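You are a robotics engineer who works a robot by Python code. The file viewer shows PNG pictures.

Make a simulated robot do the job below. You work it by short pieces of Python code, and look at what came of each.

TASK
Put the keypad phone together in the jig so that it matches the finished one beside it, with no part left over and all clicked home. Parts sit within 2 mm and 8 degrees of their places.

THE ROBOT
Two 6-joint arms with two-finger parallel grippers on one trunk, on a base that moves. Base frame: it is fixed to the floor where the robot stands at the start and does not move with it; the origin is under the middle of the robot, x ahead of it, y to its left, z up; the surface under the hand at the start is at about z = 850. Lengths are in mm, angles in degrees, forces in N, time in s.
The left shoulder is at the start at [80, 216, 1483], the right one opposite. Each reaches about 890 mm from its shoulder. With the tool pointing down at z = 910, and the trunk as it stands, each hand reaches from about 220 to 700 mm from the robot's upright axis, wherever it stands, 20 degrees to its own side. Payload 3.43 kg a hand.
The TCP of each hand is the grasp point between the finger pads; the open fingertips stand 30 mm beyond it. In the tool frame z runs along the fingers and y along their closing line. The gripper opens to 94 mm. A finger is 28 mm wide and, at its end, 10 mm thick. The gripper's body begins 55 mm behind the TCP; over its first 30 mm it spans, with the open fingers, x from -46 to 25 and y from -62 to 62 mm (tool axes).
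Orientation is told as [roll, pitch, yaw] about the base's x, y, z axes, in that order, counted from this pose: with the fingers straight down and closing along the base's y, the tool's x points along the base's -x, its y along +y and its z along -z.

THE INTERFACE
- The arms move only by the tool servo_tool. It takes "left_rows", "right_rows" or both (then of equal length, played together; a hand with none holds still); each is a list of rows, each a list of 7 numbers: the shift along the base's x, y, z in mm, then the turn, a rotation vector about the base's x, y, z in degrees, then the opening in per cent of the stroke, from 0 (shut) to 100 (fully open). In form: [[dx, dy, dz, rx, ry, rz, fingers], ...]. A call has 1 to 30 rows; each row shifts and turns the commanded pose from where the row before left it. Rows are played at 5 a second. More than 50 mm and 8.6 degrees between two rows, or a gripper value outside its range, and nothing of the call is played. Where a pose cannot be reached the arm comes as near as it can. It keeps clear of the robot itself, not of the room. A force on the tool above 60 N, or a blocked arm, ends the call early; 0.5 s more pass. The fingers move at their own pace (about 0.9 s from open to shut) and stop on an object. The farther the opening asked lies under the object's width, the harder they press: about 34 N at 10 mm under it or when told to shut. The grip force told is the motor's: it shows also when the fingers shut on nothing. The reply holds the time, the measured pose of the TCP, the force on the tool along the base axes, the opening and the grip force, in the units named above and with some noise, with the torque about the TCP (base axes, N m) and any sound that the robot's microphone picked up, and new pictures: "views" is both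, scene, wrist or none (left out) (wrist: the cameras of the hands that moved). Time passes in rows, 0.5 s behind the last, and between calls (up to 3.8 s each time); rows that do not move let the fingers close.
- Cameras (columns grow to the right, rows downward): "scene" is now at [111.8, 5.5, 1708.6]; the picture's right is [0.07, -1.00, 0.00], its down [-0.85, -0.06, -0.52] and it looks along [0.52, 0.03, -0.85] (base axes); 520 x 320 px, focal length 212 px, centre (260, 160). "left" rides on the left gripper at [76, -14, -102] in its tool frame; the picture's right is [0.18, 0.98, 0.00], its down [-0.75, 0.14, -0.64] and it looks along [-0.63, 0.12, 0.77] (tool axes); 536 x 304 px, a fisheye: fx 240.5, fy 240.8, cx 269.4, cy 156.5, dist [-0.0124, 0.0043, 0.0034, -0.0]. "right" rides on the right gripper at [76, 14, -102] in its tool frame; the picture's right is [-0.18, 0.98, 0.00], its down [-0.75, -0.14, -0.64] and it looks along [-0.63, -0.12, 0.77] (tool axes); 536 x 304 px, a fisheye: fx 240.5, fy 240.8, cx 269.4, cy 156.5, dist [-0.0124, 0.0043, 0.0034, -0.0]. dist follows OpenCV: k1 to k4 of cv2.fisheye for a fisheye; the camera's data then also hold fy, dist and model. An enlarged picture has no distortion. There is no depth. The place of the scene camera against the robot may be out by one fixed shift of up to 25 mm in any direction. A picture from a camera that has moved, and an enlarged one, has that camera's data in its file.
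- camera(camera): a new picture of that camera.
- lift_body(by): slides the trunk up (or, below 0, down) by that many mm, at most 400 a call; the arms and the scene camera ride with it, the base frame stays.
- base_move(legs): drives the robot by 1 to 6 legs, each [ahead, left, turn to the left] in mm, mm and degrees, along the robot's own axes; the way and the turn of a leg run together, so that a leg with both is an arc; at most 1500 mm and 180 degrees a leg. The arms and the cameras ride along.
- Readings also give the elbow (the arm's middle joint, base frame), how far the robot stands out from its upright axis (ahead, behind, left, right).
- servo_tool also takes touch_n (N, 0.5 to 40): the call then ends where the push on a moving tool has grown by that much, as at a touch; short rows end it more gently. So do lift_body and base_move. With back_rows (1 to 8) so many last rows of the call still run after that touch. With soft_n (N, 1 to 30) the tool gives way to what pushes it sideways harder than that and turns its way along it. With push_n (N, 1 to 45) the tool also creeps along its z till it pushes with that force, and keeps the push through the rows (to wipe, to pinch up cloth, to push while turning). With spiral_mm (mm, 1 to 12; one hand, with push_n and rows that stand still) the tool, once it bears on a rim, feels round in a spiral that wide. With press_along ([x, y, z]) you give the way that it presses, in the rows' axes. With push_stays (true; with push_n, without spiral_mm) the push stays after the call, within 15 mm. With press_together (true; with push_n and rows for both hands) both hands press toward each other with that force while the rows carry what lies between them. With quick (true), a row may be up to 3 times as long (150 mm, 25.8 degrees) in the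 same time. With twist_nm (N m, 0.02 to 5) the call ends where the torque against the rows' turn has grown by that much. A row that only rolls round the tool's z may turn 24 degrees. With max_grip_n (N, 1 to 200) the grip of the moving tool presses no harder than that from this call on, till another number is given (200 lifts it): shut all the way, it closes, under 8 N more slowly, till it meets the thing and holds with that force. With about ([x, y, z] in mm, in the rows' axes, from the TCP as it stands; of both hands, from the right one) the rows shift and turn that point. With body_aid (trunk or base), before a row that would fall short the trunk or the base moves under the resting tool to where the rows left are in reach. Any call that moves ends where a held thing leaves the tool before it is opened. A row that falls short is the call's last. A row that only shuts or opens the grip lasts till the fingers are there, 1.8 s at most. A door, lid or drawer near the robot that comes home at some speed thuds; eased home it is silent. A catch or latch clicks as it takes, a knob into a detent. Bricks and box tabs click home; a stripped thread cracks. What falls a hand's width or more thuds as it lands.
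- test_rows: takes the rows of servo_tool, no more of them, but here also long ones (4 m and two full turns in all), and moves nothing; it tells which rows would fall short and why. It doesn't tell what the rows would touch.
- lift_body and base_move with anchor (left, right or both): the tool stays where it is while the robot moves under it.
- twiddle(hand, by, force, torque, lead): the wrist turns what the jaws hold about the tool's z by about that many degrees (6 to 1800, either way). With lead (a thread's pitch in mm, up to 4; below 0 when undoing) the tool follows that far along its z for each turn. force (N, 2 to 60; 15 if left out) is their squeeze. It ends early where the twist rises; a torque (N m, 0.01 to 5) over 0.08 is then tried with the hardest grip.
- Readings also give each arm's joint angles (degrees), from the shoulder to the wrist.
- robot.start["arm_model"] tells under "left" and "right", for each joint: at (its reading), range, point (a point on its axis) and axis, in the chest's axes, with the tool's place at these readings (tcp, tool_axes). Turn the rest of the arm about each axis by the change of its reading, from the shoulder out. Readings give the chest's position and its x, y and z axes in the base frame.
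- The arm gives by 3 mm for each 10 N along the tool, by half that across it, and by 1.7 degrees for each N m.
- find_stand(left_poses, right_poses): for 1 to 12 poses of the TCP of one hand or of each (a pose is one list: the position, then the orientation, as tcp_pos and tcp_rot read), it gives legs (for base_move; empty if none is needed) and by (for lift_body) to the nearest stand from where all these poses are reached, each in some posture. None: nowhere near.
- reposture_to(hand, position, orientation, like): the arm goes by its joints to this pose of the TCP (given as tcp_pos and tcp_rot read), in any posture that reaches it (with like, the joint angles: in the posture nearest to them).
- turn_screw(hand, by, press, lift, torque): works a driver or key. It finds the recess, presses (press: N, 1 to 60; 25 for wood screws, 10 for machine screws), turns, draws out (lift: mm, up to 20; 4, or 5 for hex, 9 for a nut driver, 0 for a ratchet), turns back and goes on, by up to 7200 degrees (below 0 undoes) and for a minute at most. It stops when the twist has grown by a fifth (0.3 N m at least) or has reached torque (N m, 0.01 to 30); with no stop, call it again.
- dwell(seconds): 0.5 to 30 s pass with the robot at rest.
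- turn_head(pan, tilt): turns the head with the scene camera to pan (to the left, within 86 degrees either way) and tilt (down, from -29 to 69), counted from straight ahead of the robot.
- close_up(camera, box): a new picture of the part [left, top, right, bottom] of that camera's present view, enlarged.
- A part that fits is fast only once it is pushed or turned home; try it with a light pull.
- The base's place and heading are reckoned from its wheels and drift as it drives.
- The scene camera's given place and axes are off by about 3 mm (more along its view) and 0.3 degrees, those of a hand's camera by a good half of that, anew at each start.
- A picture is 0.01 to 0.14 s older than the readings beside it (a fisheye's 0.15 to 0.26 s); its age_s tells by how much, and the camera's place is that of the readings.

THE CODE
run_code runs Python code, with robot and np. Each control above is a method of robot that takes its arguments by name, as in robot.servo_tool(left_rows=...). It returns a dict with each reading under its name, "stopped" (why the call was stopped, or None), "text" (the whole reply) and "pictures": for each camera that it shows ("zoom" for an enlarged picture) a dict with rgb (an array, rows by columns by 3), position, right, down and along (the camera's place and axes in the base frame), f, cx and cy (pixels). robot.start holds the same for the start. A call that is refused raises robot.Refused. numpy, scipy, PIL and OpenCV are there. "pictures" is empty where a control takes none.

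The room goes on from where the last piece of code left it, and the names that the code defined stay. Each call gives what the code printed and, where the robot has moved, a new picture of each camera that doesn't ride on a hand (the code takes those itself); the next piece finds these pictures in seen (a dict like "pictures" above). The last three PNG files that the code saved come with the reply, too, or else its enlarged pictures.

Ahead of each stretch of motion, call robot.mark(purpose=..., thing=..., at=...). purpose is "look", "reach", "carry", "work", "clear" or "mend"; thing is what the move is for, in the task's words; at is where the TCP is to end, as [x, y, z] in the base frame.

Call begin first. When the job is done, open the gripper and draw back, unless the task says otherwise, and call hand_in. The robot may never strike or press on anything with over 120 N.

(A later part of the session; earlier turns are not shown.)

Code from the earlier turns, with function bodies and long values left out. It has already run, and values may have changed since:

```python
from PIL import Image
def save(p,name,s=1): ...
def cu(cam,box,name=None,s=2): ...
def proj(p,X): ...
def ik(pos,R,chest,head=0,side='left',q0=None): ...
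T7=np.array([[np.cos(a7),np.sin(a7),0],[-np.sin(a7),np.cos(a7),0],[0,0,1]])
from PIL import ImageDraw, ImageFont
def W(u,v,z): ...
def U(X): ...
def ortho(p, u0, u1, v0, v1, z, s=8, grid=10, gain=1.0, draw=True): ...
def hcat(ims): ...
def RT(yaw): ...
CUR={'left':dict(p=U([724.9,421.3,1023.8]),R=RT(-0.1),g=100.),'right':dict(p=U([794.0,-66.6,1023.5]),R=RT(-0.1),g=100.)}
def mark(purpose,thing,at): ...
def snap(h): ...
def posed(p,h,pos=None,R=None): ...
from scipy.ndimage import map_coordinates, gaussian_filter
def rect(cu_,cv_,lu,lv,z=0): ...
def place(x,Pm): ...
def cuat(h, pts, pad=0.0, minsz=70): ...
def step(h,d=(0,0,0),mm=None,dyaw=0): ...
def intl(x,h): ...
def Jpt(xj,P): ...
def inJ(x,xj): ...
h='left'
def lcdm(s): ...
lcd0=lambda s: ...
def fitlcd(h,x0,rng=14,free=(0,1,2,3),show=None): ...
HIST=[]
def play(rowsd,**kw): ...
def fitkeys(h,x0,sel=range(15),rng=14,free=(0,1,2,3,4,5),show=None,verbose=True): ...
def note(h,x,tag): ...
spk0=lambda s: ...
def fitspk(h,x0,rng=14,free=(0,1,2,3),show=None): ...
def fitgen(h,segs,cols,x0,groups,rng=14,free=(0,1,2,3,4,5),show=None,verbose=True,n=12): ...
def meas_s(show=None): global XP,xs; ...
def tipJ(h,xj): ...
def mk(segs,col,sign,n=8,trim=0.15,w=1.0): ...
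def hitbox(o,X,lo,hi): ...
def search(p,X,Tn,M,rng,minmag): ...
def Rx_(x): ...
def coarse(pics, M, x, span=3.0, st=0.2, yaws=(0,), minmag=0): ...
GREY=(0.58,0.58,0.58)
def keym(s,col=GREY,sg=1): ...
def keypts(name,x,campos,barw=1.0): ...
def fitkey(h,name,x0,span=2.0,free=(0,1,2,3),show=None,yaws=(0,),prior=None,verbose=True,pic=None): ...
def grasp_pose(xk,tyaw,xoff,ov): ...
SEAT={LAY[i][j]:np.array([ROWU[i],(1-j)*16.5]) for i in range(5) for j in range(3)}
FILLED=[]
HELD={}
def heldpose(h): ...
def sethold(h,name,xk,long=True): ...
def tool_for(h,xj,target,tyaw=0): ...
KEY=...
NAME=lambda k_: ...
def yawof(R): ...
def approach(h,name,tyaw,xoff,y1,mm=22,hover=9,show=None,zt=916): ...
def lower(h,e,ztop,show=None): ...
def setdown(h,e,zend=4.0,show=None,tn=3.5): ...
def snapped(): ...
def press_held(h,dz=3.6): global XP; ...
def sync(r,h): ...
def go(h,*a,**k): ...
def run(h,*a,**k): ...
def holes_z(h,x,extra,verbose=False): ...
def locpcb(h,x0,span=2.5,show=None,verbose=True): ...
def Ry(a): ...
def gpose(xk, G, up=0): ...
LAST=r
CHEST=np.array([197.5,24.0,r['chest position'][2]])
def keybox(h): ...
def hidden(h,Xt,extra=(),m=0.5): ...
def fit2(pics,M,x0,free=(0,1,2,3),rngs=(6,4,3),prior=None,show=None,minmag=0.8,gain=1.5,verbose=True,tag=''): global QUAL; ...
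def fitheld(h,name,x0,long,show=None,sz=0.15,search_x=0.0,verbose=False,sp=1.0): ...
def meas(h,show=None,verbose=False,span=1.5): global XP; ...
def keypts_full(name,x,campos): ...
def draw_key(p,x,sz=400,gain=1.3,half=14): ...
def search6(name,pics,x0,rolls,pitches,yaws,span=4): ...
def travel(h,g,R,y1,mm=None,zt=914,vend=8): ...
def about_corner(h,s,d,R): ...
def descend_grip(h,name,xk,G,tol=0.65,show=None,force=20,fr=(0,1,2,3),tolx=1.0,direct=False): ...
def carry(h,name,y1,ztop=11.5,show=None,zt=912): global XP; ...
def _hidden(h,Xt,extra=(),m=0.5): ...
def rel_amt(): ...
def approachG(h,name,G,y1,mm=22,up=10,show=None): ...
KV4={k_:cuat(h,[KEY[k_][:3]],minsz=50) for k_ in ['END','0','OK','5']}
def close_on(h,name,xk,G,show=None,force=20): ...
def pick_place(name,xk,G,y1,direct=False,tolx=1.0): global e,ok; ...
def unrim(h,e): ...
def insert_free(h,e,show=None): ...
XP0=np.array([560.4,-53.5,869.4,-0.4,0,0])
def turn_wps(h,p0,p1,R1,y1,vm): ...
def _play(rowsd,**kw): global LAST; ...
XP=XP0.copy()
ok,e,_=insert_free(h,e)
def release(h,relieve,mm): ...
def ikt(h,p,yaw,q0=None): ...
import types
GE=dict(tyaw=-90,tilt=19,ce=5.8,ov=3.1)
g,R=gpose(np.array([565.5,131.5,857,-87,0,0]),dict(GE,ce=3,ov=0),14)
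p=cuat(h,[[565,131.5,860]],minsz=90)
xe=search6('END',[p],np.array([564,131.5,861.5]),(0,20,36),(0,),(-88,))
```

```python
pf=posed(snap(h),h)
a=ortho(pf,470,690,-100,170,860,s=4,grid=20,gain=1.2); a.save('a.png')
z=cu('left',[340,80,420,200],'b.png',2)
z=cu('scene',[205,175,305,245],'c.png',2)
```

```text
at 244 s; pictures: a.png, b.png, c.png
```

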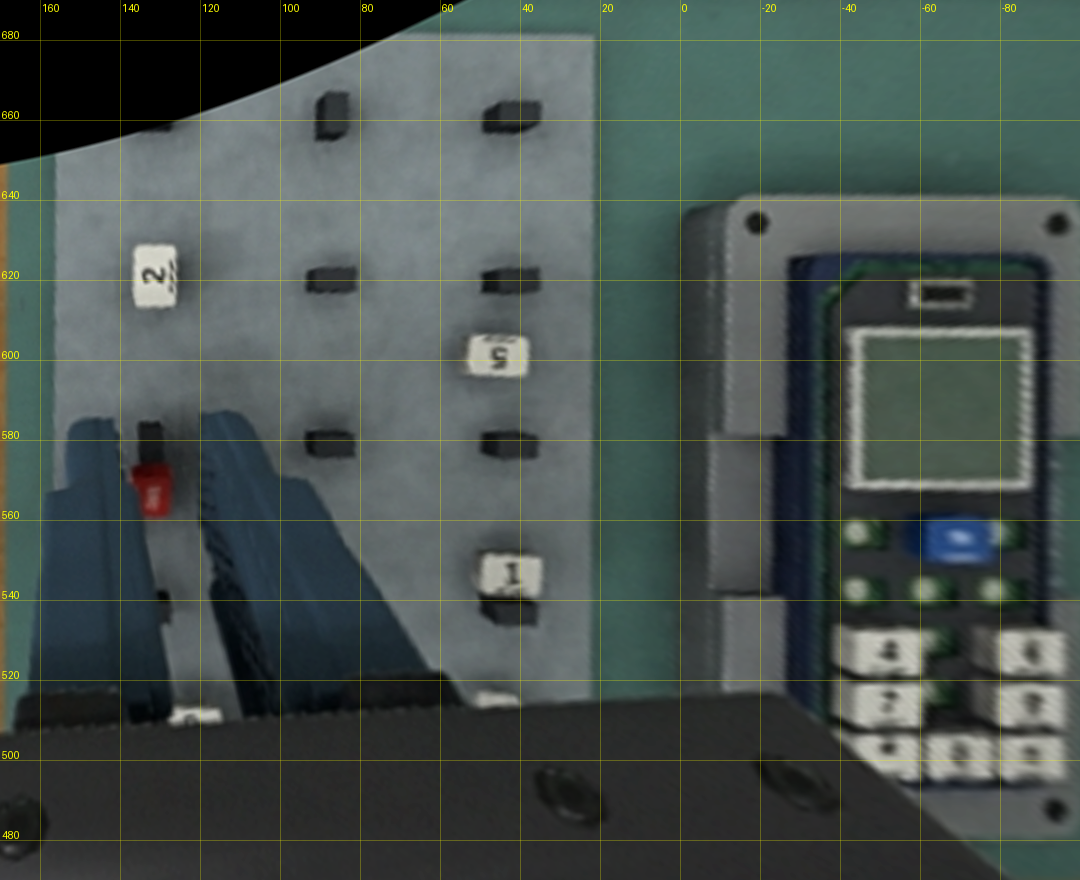

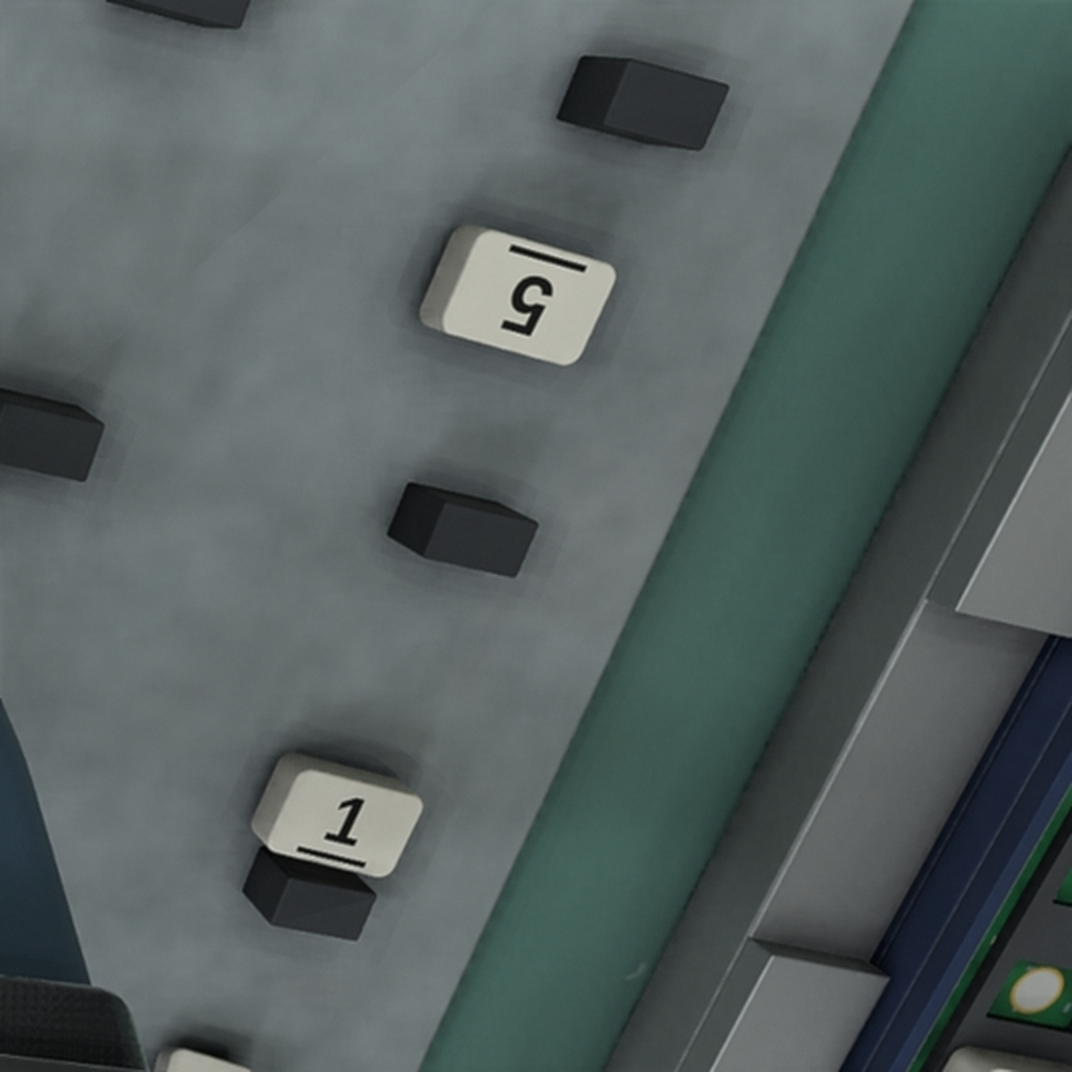

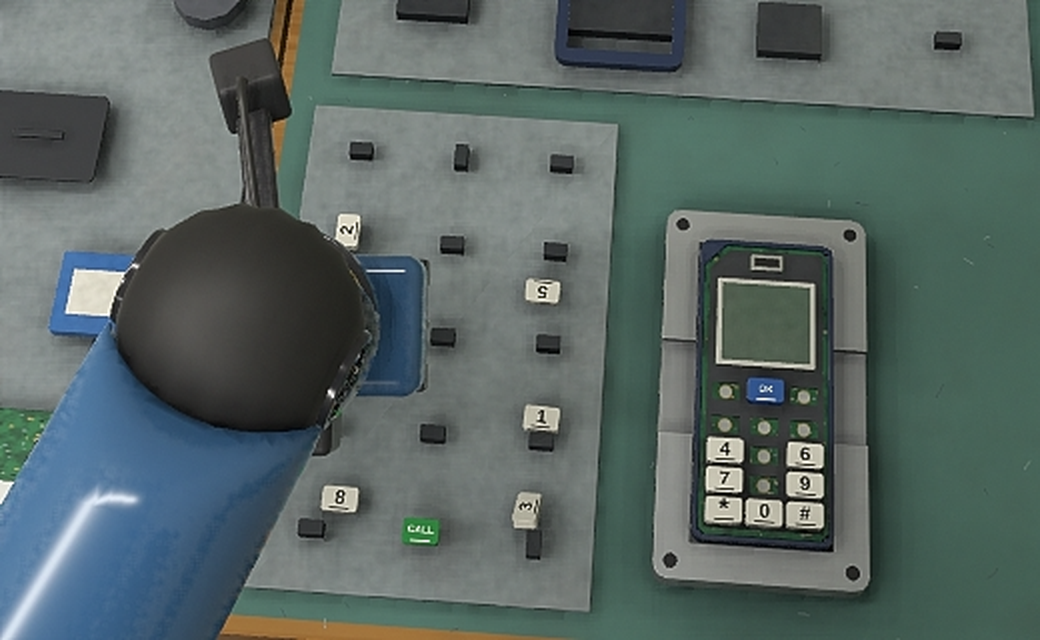

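```python
for i,hh in enumerate(HIST[-32:]):
    print(len(HIST)-32+i,round(hh['t'],1),U(hh['pos']).round(1),np.round(hh['rot'],0),len(hh['rows']),round(hh['rows'][-1][6],1),hh['stopped'])
pics=[k for k,v in globals().items() if isinstance(v,dict) and 'rgb' in v]
print(pics)
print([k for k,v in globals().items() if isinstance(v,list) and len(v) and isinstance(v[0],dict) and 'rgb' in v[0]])
```

```text
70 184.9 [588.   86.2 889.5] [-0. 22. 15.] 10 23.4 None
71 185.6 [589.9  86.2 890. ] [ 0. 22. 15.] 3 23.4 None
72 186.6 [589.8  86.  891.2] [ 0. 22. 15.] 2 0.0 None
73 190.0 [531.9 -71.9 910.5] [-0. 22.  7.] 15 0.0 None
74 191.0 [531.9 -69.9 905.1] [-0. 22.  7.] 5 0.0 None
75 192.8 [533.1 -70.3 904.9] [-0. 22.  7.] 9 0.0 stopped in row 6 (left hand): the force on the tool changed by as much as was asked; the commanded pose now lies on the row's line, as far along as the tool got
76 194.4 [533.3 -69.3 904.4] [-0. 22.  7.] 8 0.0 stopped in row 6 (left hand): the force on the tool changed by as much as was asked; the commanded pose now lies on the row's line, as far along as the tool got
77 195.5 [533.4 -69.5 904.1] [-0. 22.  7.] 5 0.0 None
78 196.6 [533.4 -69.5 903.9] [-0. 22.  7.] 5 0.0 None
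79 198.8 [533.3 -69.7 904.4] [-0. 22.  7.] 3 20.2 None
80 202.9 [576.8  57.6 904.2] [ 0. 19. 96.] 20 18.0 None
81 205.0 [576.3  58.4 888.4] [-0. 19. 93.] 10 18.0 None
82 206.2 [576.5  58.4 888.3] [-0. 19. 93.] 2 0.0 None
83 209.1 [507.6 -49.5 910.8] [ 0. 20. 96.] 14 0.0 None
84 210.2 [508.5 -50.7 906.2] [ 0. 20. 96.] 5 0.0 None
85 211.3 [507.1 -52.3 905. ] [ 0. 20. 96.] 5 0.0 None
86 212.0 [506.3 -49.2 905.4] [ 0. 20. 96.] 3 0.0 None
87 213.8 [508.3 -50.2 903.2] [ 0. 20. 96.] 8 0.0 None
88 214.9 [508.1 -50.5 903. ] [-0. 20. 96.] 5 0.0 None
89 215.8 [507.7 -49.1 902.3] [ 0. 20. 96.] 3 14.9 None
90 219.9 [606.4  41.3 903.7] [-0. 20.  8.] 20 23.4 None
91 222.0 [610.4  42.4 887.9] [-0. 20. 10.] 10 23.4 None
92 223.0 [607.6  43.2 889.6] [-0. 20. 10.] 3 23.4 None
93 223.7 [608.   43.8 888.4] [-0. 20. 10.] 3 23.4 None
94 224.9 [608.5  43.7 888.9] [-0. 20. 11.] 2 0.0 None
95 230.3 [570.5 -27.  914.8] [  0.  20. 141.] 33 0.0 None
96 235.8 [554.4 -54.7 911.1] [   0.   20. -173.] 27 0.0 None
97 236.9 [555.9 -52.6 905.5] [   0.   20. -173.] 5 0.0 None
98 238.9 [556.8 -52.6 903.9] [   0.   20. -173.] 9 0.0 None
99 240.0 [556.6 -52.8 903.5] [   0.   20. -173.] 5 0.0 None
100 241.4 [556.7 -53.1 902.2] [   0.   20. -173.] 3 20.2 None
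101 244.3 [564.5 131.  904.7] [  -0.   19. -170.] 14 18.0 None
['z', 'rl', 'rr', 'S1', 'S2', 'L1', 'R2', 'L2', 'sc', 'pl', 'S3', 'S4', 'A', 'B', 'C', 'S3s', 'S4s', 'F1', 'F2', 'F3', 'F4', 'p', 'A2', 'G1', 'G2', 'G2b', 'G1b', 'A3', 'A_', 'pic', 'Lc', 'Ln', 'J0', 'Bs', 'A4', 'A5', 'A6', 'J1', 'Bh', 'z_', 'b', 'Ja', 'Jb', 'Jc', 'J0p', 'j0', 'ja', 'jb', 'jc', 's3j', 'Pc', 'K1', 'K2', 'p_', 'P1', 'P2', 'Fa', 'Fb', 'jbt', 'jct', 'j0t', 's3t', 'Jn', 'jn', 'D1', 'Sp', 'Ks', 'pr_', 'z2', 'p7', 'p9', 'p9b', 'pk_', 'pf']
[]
at 244 s; pictures: none, as the robot has not moved
```

```python
ims=[]
for n in ['S3','Sp','Ks','pk_']:
    q=globals()[n]
    print(n,U(q['position']).round(0),q['rgb'].shape,q.get('t'))
    try:
        im=ortho(q,470,690,15,165,860,s=2.5,grid=20,gain=1.1); ImageDraw.Draw(im).text((30,20),n,fill=(255,0,0)); ims.append(im)
    except Exception as ex: print(ex)
hcat(ims).save('a.png')
ims=[]
for n in ['K1','K2','p7','p9b','z2','pr_']:
    q=globals()[n]
    print(n,U(q['position']).round(0),q['rgb'].shape)
    try:
        im=ortho(q,470,690,15,165,860,s=1.6,grid=20,gain=1.1); ImageDraw.Draw(im).text((30,20),n,fill=(255,0,0)); ims.append(im)
    except Exception as ex: print(ex)
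hcat(ims).save('b.png')
```

```text
S3 [ 310.    4. 1660.] (320, 520, 3) None
Sp [ 660. -153. 1007.] (536, 536, 3) None
Ks [ 456.  120. 1011.] (536, 536, 3) None
pk_ [ 591.   17. 1023.] (536, 536, 3) None
K1 [ 707.   85. 1025.] (536, 536, 3)
K2 [ 707.   85. 1025.] (536, 536, 3)
p7 [ 562.   50. 1002.] (536, 536, 3)
p9b [ 603.   41. 1011.] (536, 536, 3)
z2 [ 429.  -49. 1003.] (536, 536, 3)
pr_ [ 367. -265. 1050.] (304, 536, 3)
at 244 s; pictures: a.png, b.png
```

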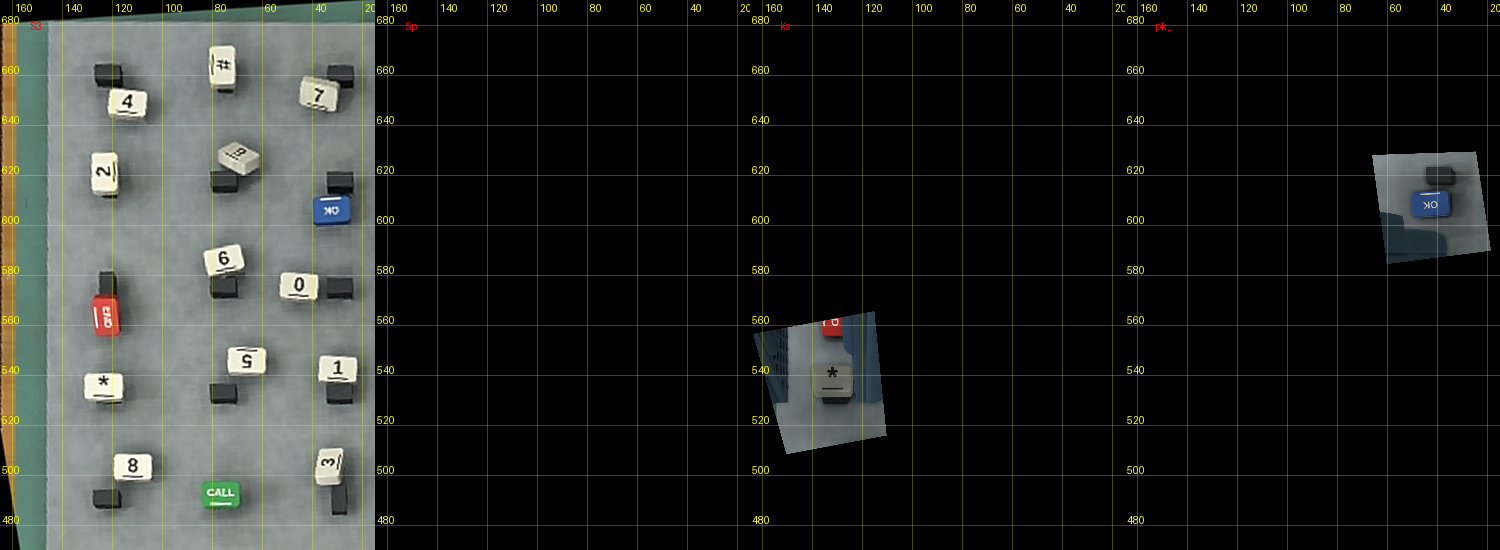

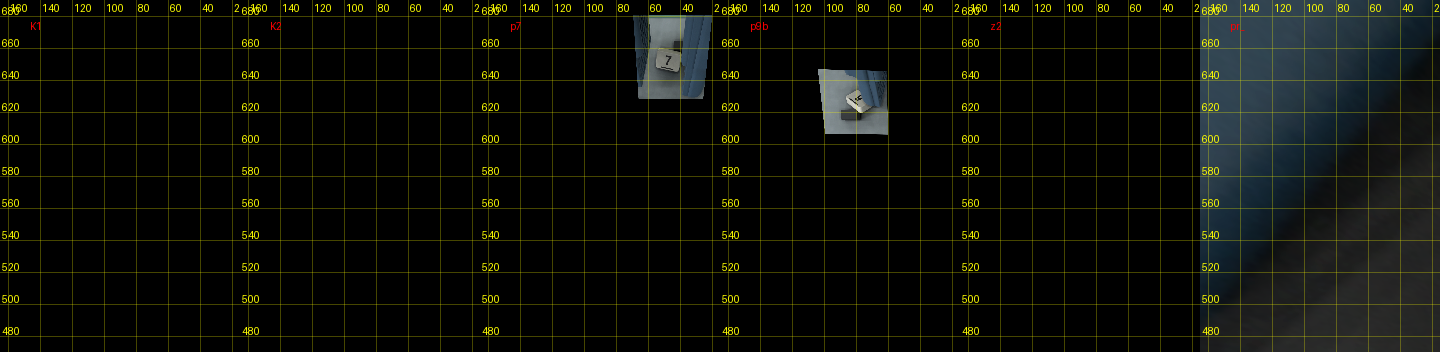

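```python
KEY['5']=(601,45.5,860,180)
g,R=gpose(np.array([565.2,132.4,857,-88,0,0]),dict(GE,ce=3,ov=0),0)
go(h,[(g+[0,0,4],R,None,5),(g,R,None,2.5)],still=0)
run(h,[step(h,mm=0)],max_grip_n=10)
print(LAST['left_gripper_width'])
mark('work',NAME('END'),g+[-5,0,0])
run(h,[step(h,(-2.5,0,0.2)),step(h,(-2.5,0,0)),step(h,mm=16),step(h),step(h)])
p=cuat(h,[[562,132,860]],minsz=90)
hcat([Image.fromarray(p['rgb']),ortho(p,545,585,112,152,860,s=13,grid=5,gain=1.3)]).save('a.png')
```

```text
left t 245.8 cmd [565.67 132.42 889.92] read-cmd [-0.12  0.4   1.18] rpy [   0.4   19.3 -177.8] F [-0.3  0.6  0.4] Tq [ 0.01 -0.02 -0.01] w 17.1 gf 0.0
left t 246.9 cmd [565.67 132.42 889.92] read-cmd [-0.01  0.49  0.88] rpy [   0.4   19.3 -177.8] F [-0.1 -0.2  0. ] Tq [ 0.01 -0.02 -0.01] w 9.2 gf 11.8
9.2
left t 248.2 cmd [560.67 132.42 890.12] read-cmd [ 0.15 -0.42 -0.12] rpy [   0.4   19.3 -177.8] F [ 0.2  0.2 -0.4] Tq [-0.02  0.01  0.02] w 16.2 gf 0.1
at 248 s; pictures: scene, a.png
```

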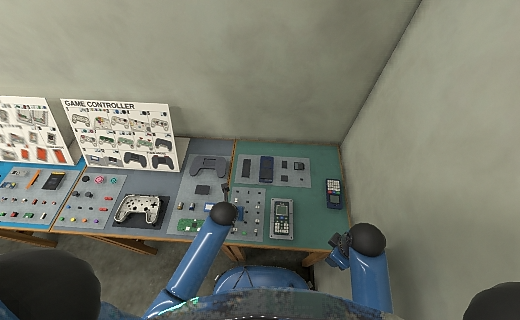

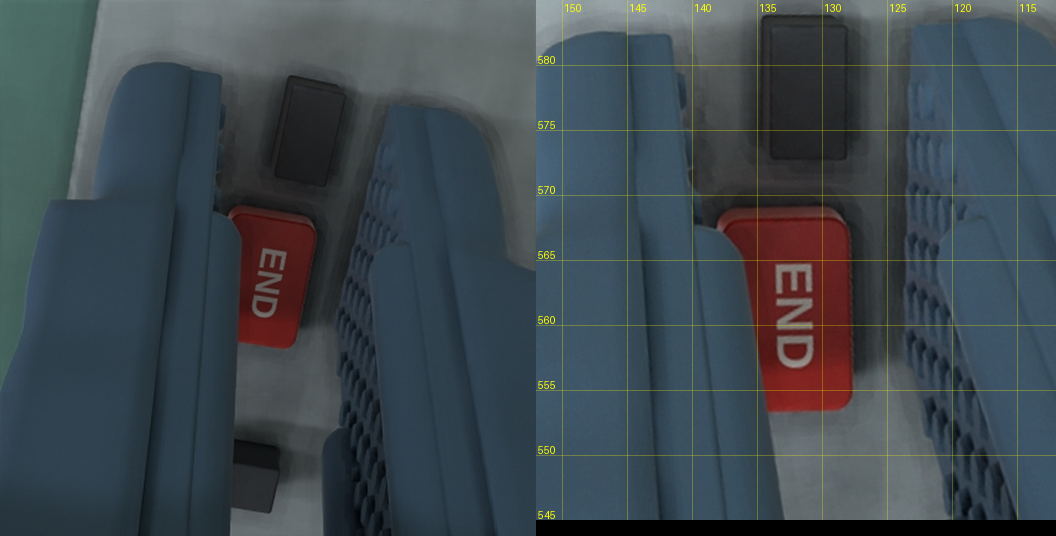

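```python
sh=[]
xk=fitkey(h,'END',np.array([560.9,132.8,860,-90,0,0.]),span=0.5,free=(0,1,3),show=sh)
x4=fitkey(h,'END',xk,span=0,free=(0,1,2,3),show=sh)
print(intl(xk,h),CUR[h]['p']+CUR[h]['R']@[-14,0,30])
hcat(sh).save('a.png')
```

```text
END fit [560.74 132.71 860.   -88.92   0.     0.  ] n 25/25 med 0.17 inl 1.00
END fit [560.47 132.55 858.81 -89.03   0.     0.  ] n 25/25 med 0.07 inl 1.00
[-9.88 -0.49 28.45] [557.38 132.08 857.18]
at 248 s; pictures: a.png
```

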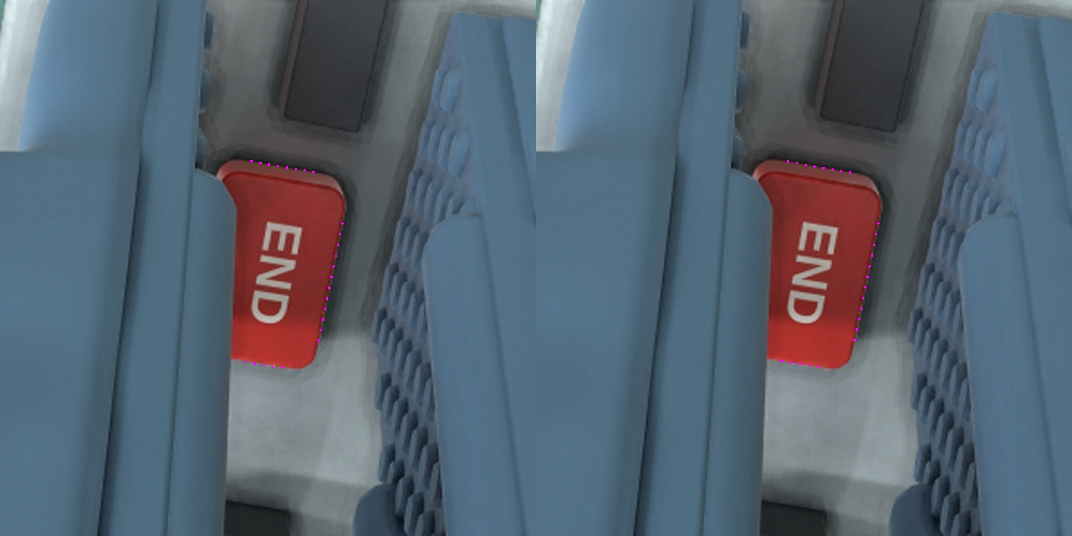

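```python
xk=(xk*0.6+x4*0.4); G=dict(GE,ce=5.3,ov=2.8)
g,R=gpose(xk,G); mark('reach',NAME('END'),g); d=g-CUR[h]['p']; print(d)
run(h,[step(h,d,dyaw=-1.0),step(h)])
sh=[]
x2=close_on(h,'END',xk,G,sh,20)
print(QUAL,LAST['left_gripper_width'])
if QUAL['inl']>0.85 and 8.3<LAST['left_gripper_width']<10.2:
    e=carry(h,'END',-90,show=sh)
hcat(sh[:3]).save('a.png'); save(snap(h),'b.png',2)
```

```text
[-1.87  0.2  -0.48]
left t 249.0 cmd [558.8  132.61 889.65] read-cmd [-0.58  1.22  1.75] rpy [   0.4   19.3 -178.9] F [-0.1  0.1  0.7] Tq [0.04 0.   0.02] w 16.2 gf 0.0
left t 250.2 cmd [558.8  132.61 889.65] read-cmd [-0.38  1.19  1.45] rpy [   0.4   19.3 -178.9] F [ 0.1 -0.7  0.6] Tq [-0.01 -0.01 -0.03] w 8.7 gf 22.3
END fit [559.57 132.46 859.52 -89.03   0.    -0.38] n 2/2 med 0.03 inl 1.00
  held [-9.23 -0.03 28.68] w 8.7
{'n': 2, 'tot': 2, 'med': 0.03000400850429934, 'inl': 1.0} 8.7
left t 254.7 cmd [557.31 -70.75 911.02] read-cmd [ 0.48 -0.34  0.28] rpy [ -0.3  18.9 -90.6] F [0.5 0.4 0.8] Tq [ 0.02  0.01 -0.01] w 8.7 gf 21.6
END err [-0.27 -0.93 11.35 -0.3 ] | tool [-9.71 -0.03 28.52] tilt [-0.4   0.28] | pcb [560.42 -53.31 869.54  -0.2 ] q 0.98/1.00 n275 inJig [ 0.3  -0.01  5.45  0.14  4.  ]
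at 255 s; pictures: scene, a.png, b.png
```

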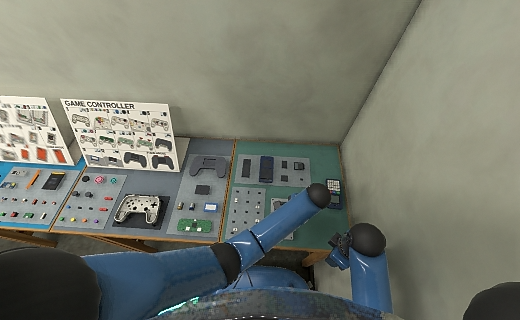

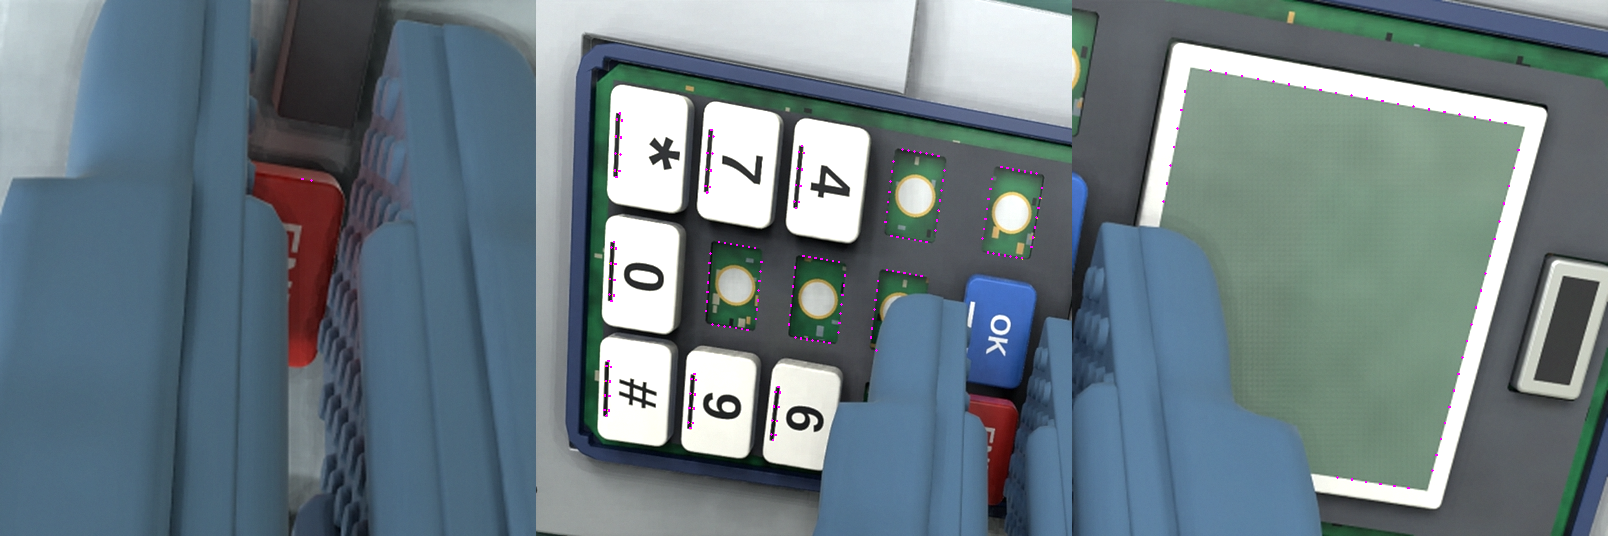

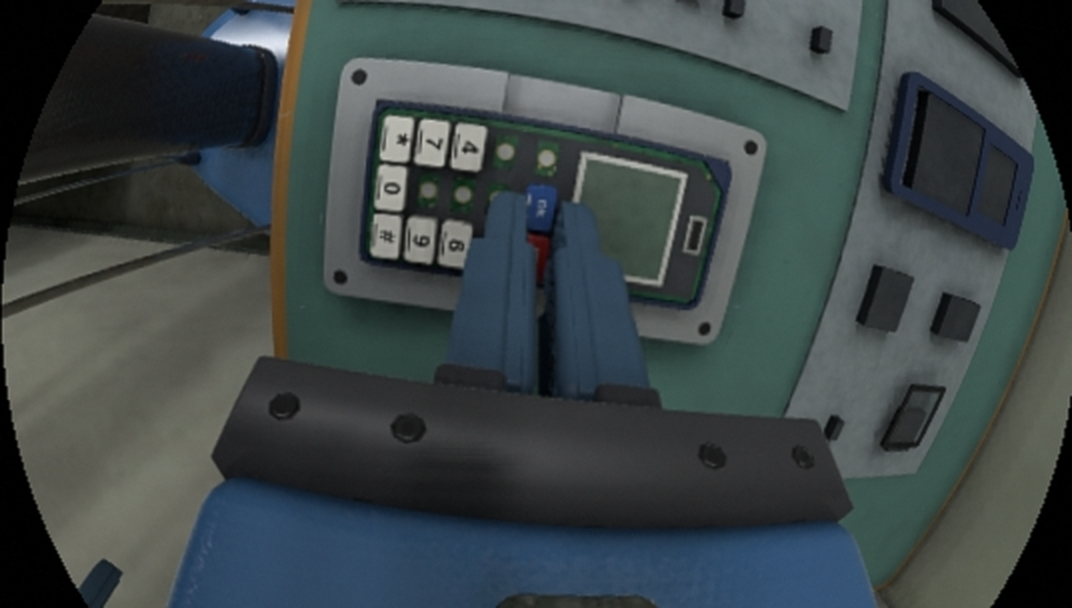

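```python
xh=heldpose(h); p=cuat(h,[xh[:3]],minsz=46)
def keypts_E(x,cp):
    top=rect(0,0,9.95,15.0,-0.1); bot=rect(0,0,9.95,15.0,-4.3); cl=Rx_(x).T@(cp-x[:3]); M=[]
    for i,(nrm,dist) in enumerate([((1,0),5),((0,-1),7.5),((-1,0),5),((0,1),7.5)]):
        facing=cl[0]*nrm[0]+cl[1]*nrm[1]>dist
        M.append(mk([(bot if facing else top)[i]],GREY,0,24,0.15,0.6))
    return np.vstack(M)
M=keypts_E(xh,U(p['position'])); Xt=U(place(xh,M[:,:3]).T).T
im=Image.fromarray(np.clip(p['rgb']*1.6,0,255).astype(np.uint8)).resize((1072,1072),Image.BICUBIC); d=ImageDraw.Draw(im)
hd=_hidden(h,Xt,(),0.0)
for (a,b),k in zip(proj(p,place(xh,M[:,:3]))*2,hd): d.ellipse([a-1.5,b-1.5,a+1.5,b+1.5],fill=(0,255,255) if k else (255,255,0))
im.save('a.png'); print(xh,HELD[h]['t'])
```

```text
[557.14 -70.19 880.9   -0.5   -0.4    0.28] [-9.23 -0.03 28.68]
at 255 s; pictures: a.png
```

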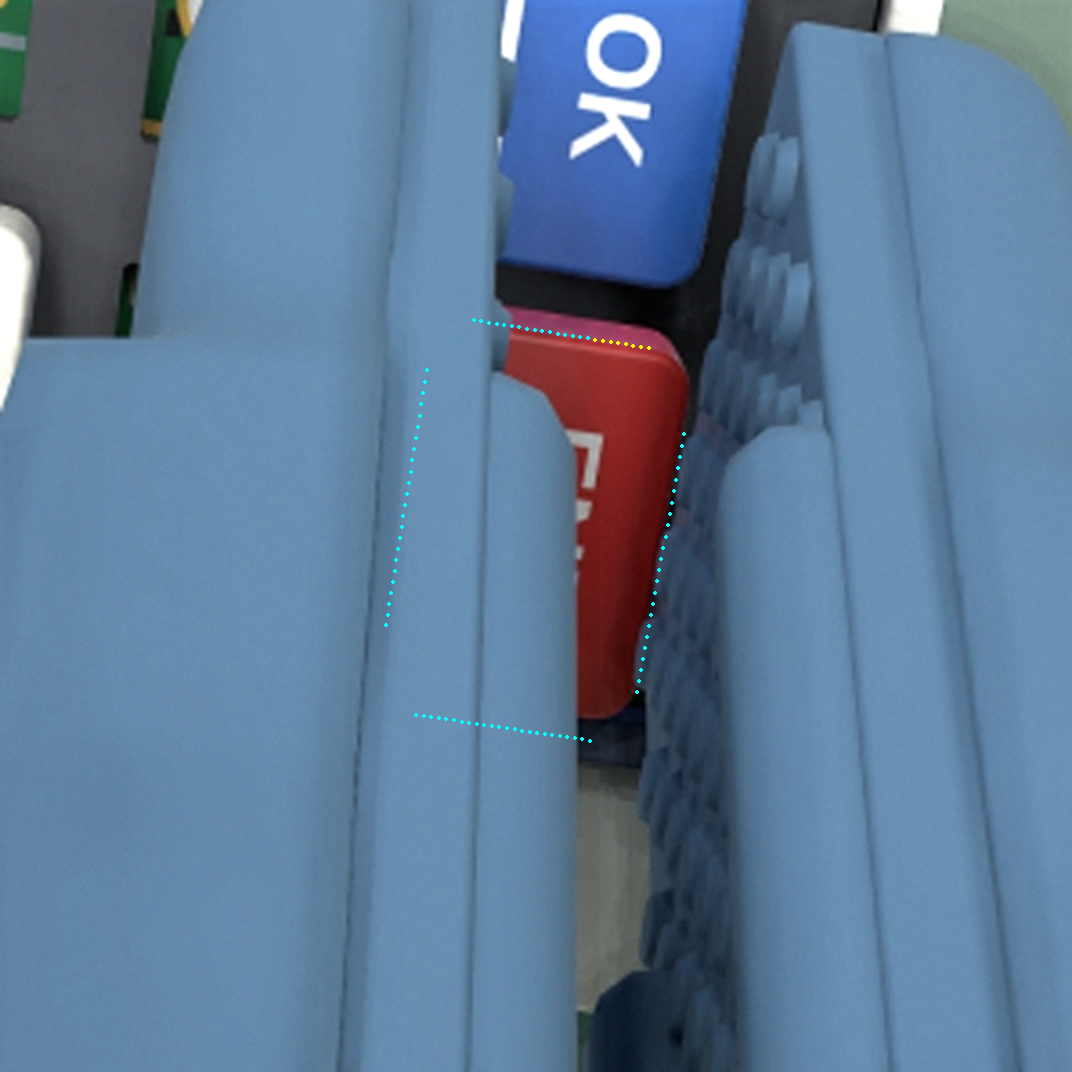

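```python
from scipy.ndimage import map_coordinates
def red_shift(h,x,colv=(1,-1,0)):
    p=cuat(h,[x[:3]],minsz=46); im=p['rgb'].astype(float)@np.array(colv,float); out=[]
    for y0,z0,xs,sg in [(7.5,-4.3,np.linspace(0.5,3.0,8),1),(-7.5,-0.1,np.linspace(2.9,3.5,4),-1)]:
        s=np.arange(-2.5,2.5,0.04); pr=np.zeros(len(s))
        for xx in xs:
            q=proj(p,place(x,np.c_[0*s+xx,y0+s,0*s+z0]))-0.5; pr+=map_coordinates(im,[q[:,1],q[:,0]],order=1)
        g=-sg*np.gradient(gaussian_filter(pr,2)); out.append(s[g.argmax()])
    return out
c=CUR[h]
xh=heldpose(h); xh[2]-=1.2; xh[4:]=0
for _ in range(2):
    o=red_shift(h,xh); print(o); xh[:3]+=Rx_(xh)@[0,np.mean(o),0]
sethold(h,'END',xh,False); HELD[h]['G']=G; print(HELD[h]['t'],inJ(np.r_[c['p']+c['R']@[-14,0,30],0],xh))
_fitheld0=fitheld
def fitheld(h,name,x0,long,*a,**k):
    global QUAL
    if name in('END','CALL') and not long and h in HELD:
        x=np.array(x0[:6],float); o=red_shift(h,x,(1,-1,0) if name=='END' else (-1,1,0)); x[:3]+=Rx_(x)@[0,np.mean(o),0]
        QUAL=dict(n=2,tot=2,med=abs(o[0]-o[1]),inl=1.0 if abs(o[0]-o[1])<0.6 else 0.5); print('   ends',np.round(o,2)); return x
    return _fitheld0(h,name,x0,long,*a,**k)
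e=meas(h)
if QUAL['inl']>0.85 and max(abs(e[0]),abs(e[1]))<2:
    e=lower(h,e,7.5)
save(cuat(h,[heldpose(h)[:3]],minsz=80),'a.png',2)
```

```text
[np.float64(0.5000000000000027), np.float64(0.5000000000000027)]
[np.float64(0.020000000000002238), np.float64(0.020000000000002238)]
[-9.13 -0.02 29.99] [ 0.02 -4.61 -1.59  0.5 ]
   ends [-0.02 -0.02]
END err [-0.23  0.12 10.14 -0.3 ] | tool [-9.14 -0.02 29.98] tilt [0. 0.] | pcb [560.43 -53.32 869.56  -0.2 ] q 0.99/1.00 n275 inJig [0.28 0.01 5.45 0.15 4.  ]
left t 255.8 cmd [557.54 -70.87 908.38] read-cmd [0.43 0.46 0.12] rpy [ -0.3  18.9 -90.6] F [ 0.3 -0.6  0.1] Tq [-0.01  0.03  0.02] w 8.7 gf 21.9
   ends [-0.02  0.02]
END err [-0.18  0.24  7.84 -0.32] | tool [-9.13 -0.02 29.99] tilt [0. 0.] | pcb [560.6  -53.54 869.21  -0.19] q 0.99/1.00 n273 inJig [ 0.33 -0.01  5.47  0.15  4.  ]
at 256 s; pictures: scene, a.png
```

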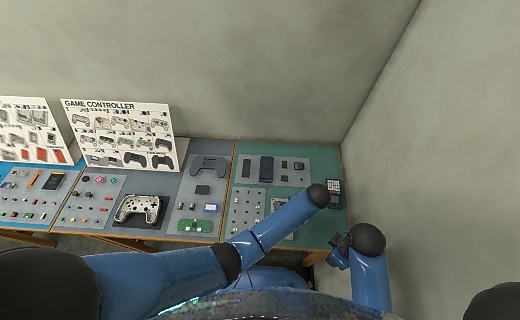

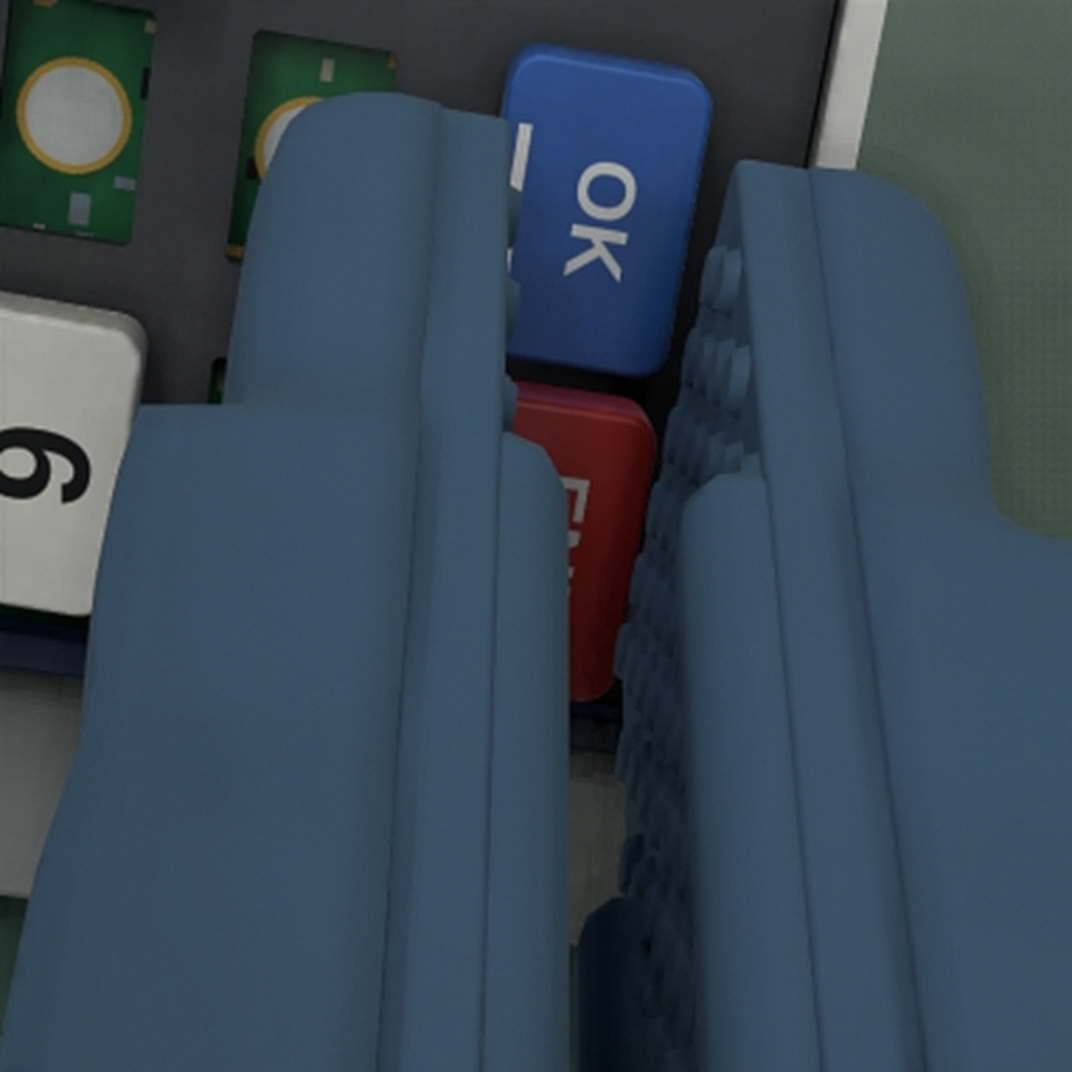

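```python
e=setdown(h,e,zend=3.6)
ok=snapped(); print(ok,LAST['stopped'])
if not ok and (e[2]<5.4 or (e[2]<5.9 and max(abs(e[0]),abs(e[1]))<0.5)):
    ok,e=press_held(h,4.0)
print('OK' if ok else 'NOT', U(LAST['left_force']))
save(cuat(h,[heldpose(h)[:3]],minsz=80),'a.png',2)
```

```text
left t 258.2 cmd [557.69 -71.06 904.14] read-cmd [-0.74 -1.13  2.06] rpy [ -0.3  18.9 -90.6] F [-0.3 -0.2  1.2] Tq [ 0.    0.02 -0.01] w 8.7 gf 21.9
  >> stopped in row 10 (left hand): the force on the tool changed by as much as was asked; the commanded pose now lies on the row's line, as far along as the tool got ["stopped in row 10 (left hand): the force on the tool changed by as much as was asked; the commanded pose now lies on the row's line, as far along as the tool got"]
   ends [-0.78  0.02]
END err [-0.36 -0.45  4.37 -0.25] | tool [-9.49 -0.02 29.87] tilt [0. 0.] | pcb [560.21 -54.56 870.5   -0.25] q 0.92/0.50 n275 inJig [ 0.06 -0.08  5.47  0.05  4.  ]
False stopped in row 10 (left hand): the force on the tool changed by as much as was asked; the commanded pose now lies on the row's line, as far along as the tool got
left t 259.3 cmd [556.95 -72.19 902.2 ] read-cmd [-0.19  0.93  3.5 ] rpy [ -0.2  18.8 -90.5] F [-0.7  1.2 11.1] Tq [0.02 0.02 0.  ] w 8.7 gf 22.1
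  >> None ['heard: snap']
   ends [-0.82 -0.02]
END err [-0.34 -0.69  3.82 -0.24] | tool [-9.52 -0.02 29.85] tilt [-0.1  -0.09] | pcb [560.23 -54.41 867.03  -0.19] q 0.99/0.50 n275 inJig [ 0.09 -0.15  5.48  0.09  4.  ]
OK [-0.66  1.19 11.1 ]
at 259 s; pictures: scene, a.png
```

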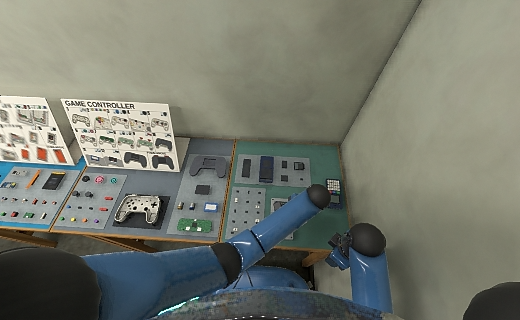

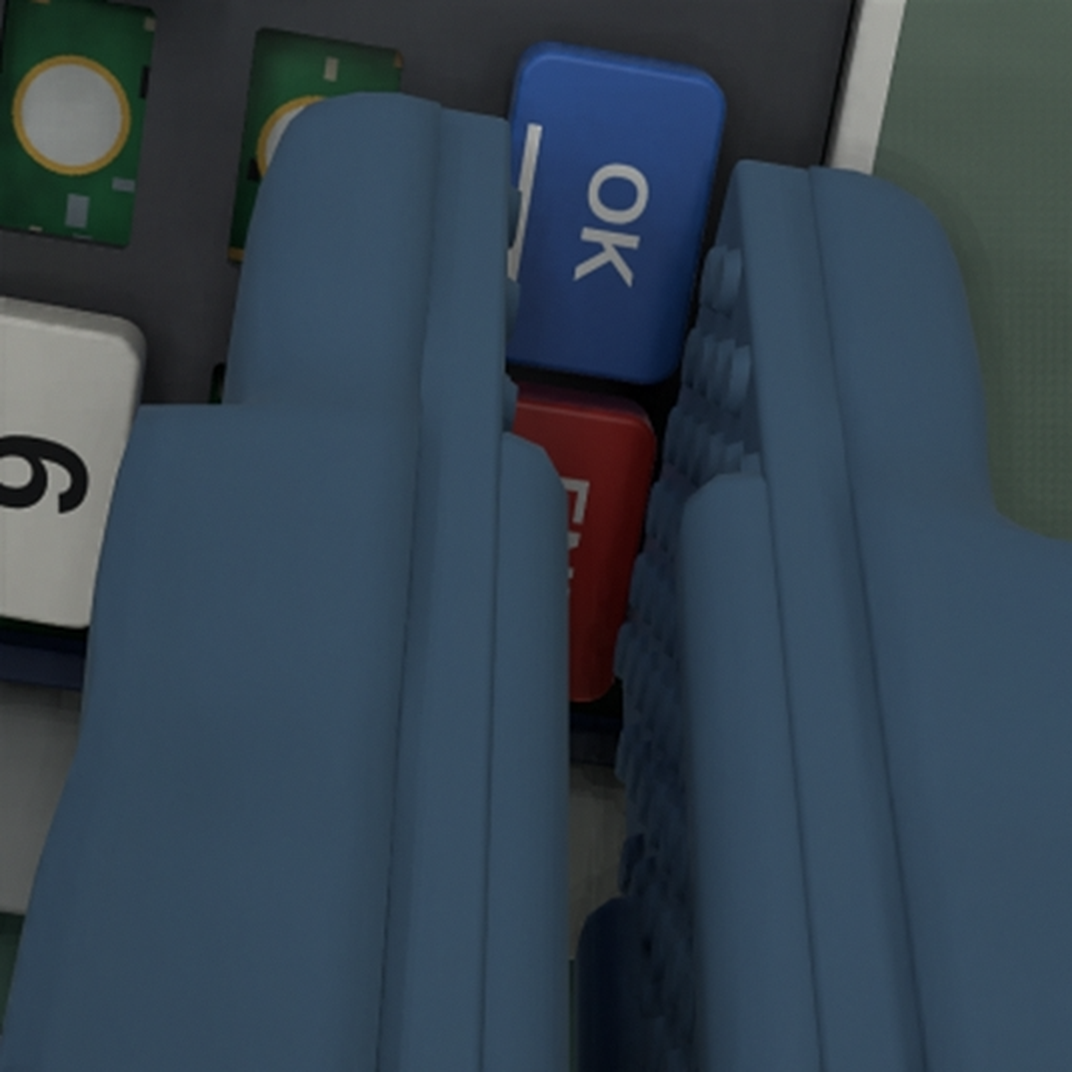

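```python
release(h,rel_amt(),14)
GC=dict(tyaw=-90,tilt=19,ce=4.2,ov=2.3)
sh=[]
xk=approachG(h,'CALL',GC,-90,mm=26,show=sh)
print(QUAL)
pf=posed(snap(h),h); P5=cuat(h,[[601,45,860]],minsz=80); P3=cuat(h,[[503,42,860]],minsz=70)
hcat([sh[0],Image.fromarray(P5['rgb']),Image.fromarray(P3['rgb'])]).save('a.png'); save(pf,'b.png',2)
```

```text
left t 260.4 cmd [556.95 -72.19 906.2 ] read-cmd [-0.1   0.82 -0.7 ] rpy [ -0.2  18.8 -90.6] F [ 0.9 -0.1  0.1] Tq [-0.02  0.    0.01] w 13.9 gf 0.0
(array([ -43.,  -11.,    0.,  109.,  -15., -111.,  -51.]), 0.0)
left t 263.1 cmd [491.8   84.67 910.42] read-cmd [-1.48  0.78 -2.02] rpy [ -0.2  19.1 -90.2] F [-0.3  0.6  1.2] Tq [-0.01  0.    0.03] w 25.8 gf 0.0
CALL fit [493.93  85.07 867.99   0.04   0.     0.  ] n 66/70 med 0.32 inl 0.83
{'n': 66, 'tot': 70, 'med': 0.3241750030145051, 'inl': 0.8333333333333334}
at 263 s; pictures: scene, a.png, b.png
```

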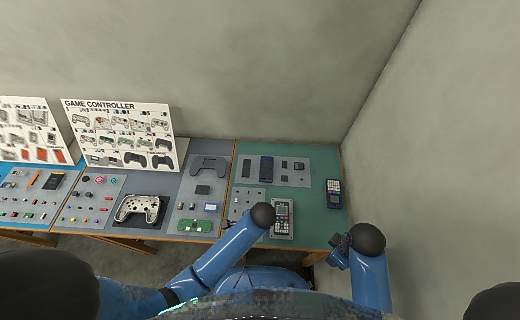

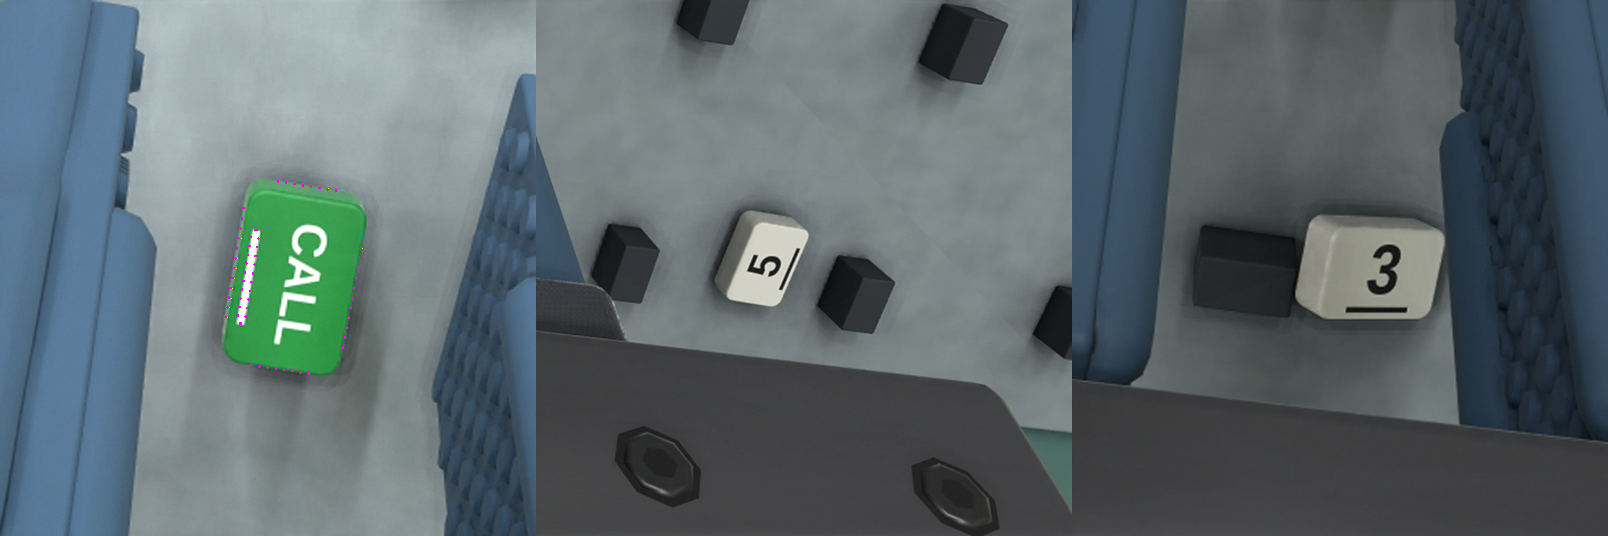

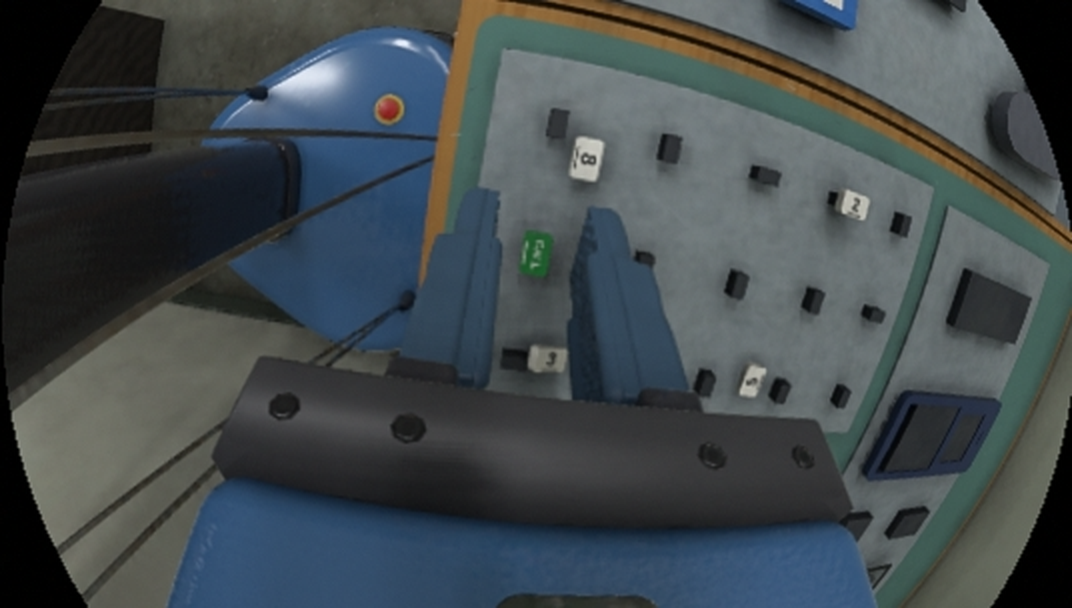

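```python
sh=[]
x6=fitkey(h,'CALL',xk,span=0,free=(0,1,2,3,4,5),show=sh)
mark('reach',NAME('CALL'),gpose(xk,GC)[0])
g,R=gpose(xk,GC); tdes=R.T@(xk[:3]-g)
go(h,[(gpose(xk,GC,4)[0],R,22,4),(g,R,22,2.5)],still=3)
xk=fitkey(h,'CALL',xk,span=2.5,show=sh); t=intl(xk,h)
print('corner in key',inJ(np.r_[CUR[h]['p']+CUR[h]['R']@[-14,0,30],0],xk))
hcat(sh).save('a.png')
```

```text
CALL fit [493.95  85.01 867.78  -0.25   1.39  -2.28] n 70/70 med 0.12 inl 0.93
left t 265.0 cmd [493.93  84.34 898.61] read-cmd [ 0.18  0.03 -2.21] rpy [  0.2  19.2 -89.9] F [-0.1 -0.1  0.9] Tq [-0.03  0.    0.01] w 21.8 gf 0.0
CALL fit [493.23  85.68 867.33  -0.05   0.     0.  ] n 69/70 med 0.26 inl 0.77
corner in key [ 0.82 -4.69 -1.66  0.05]
at 265 s; pictures: scene, a.png
```

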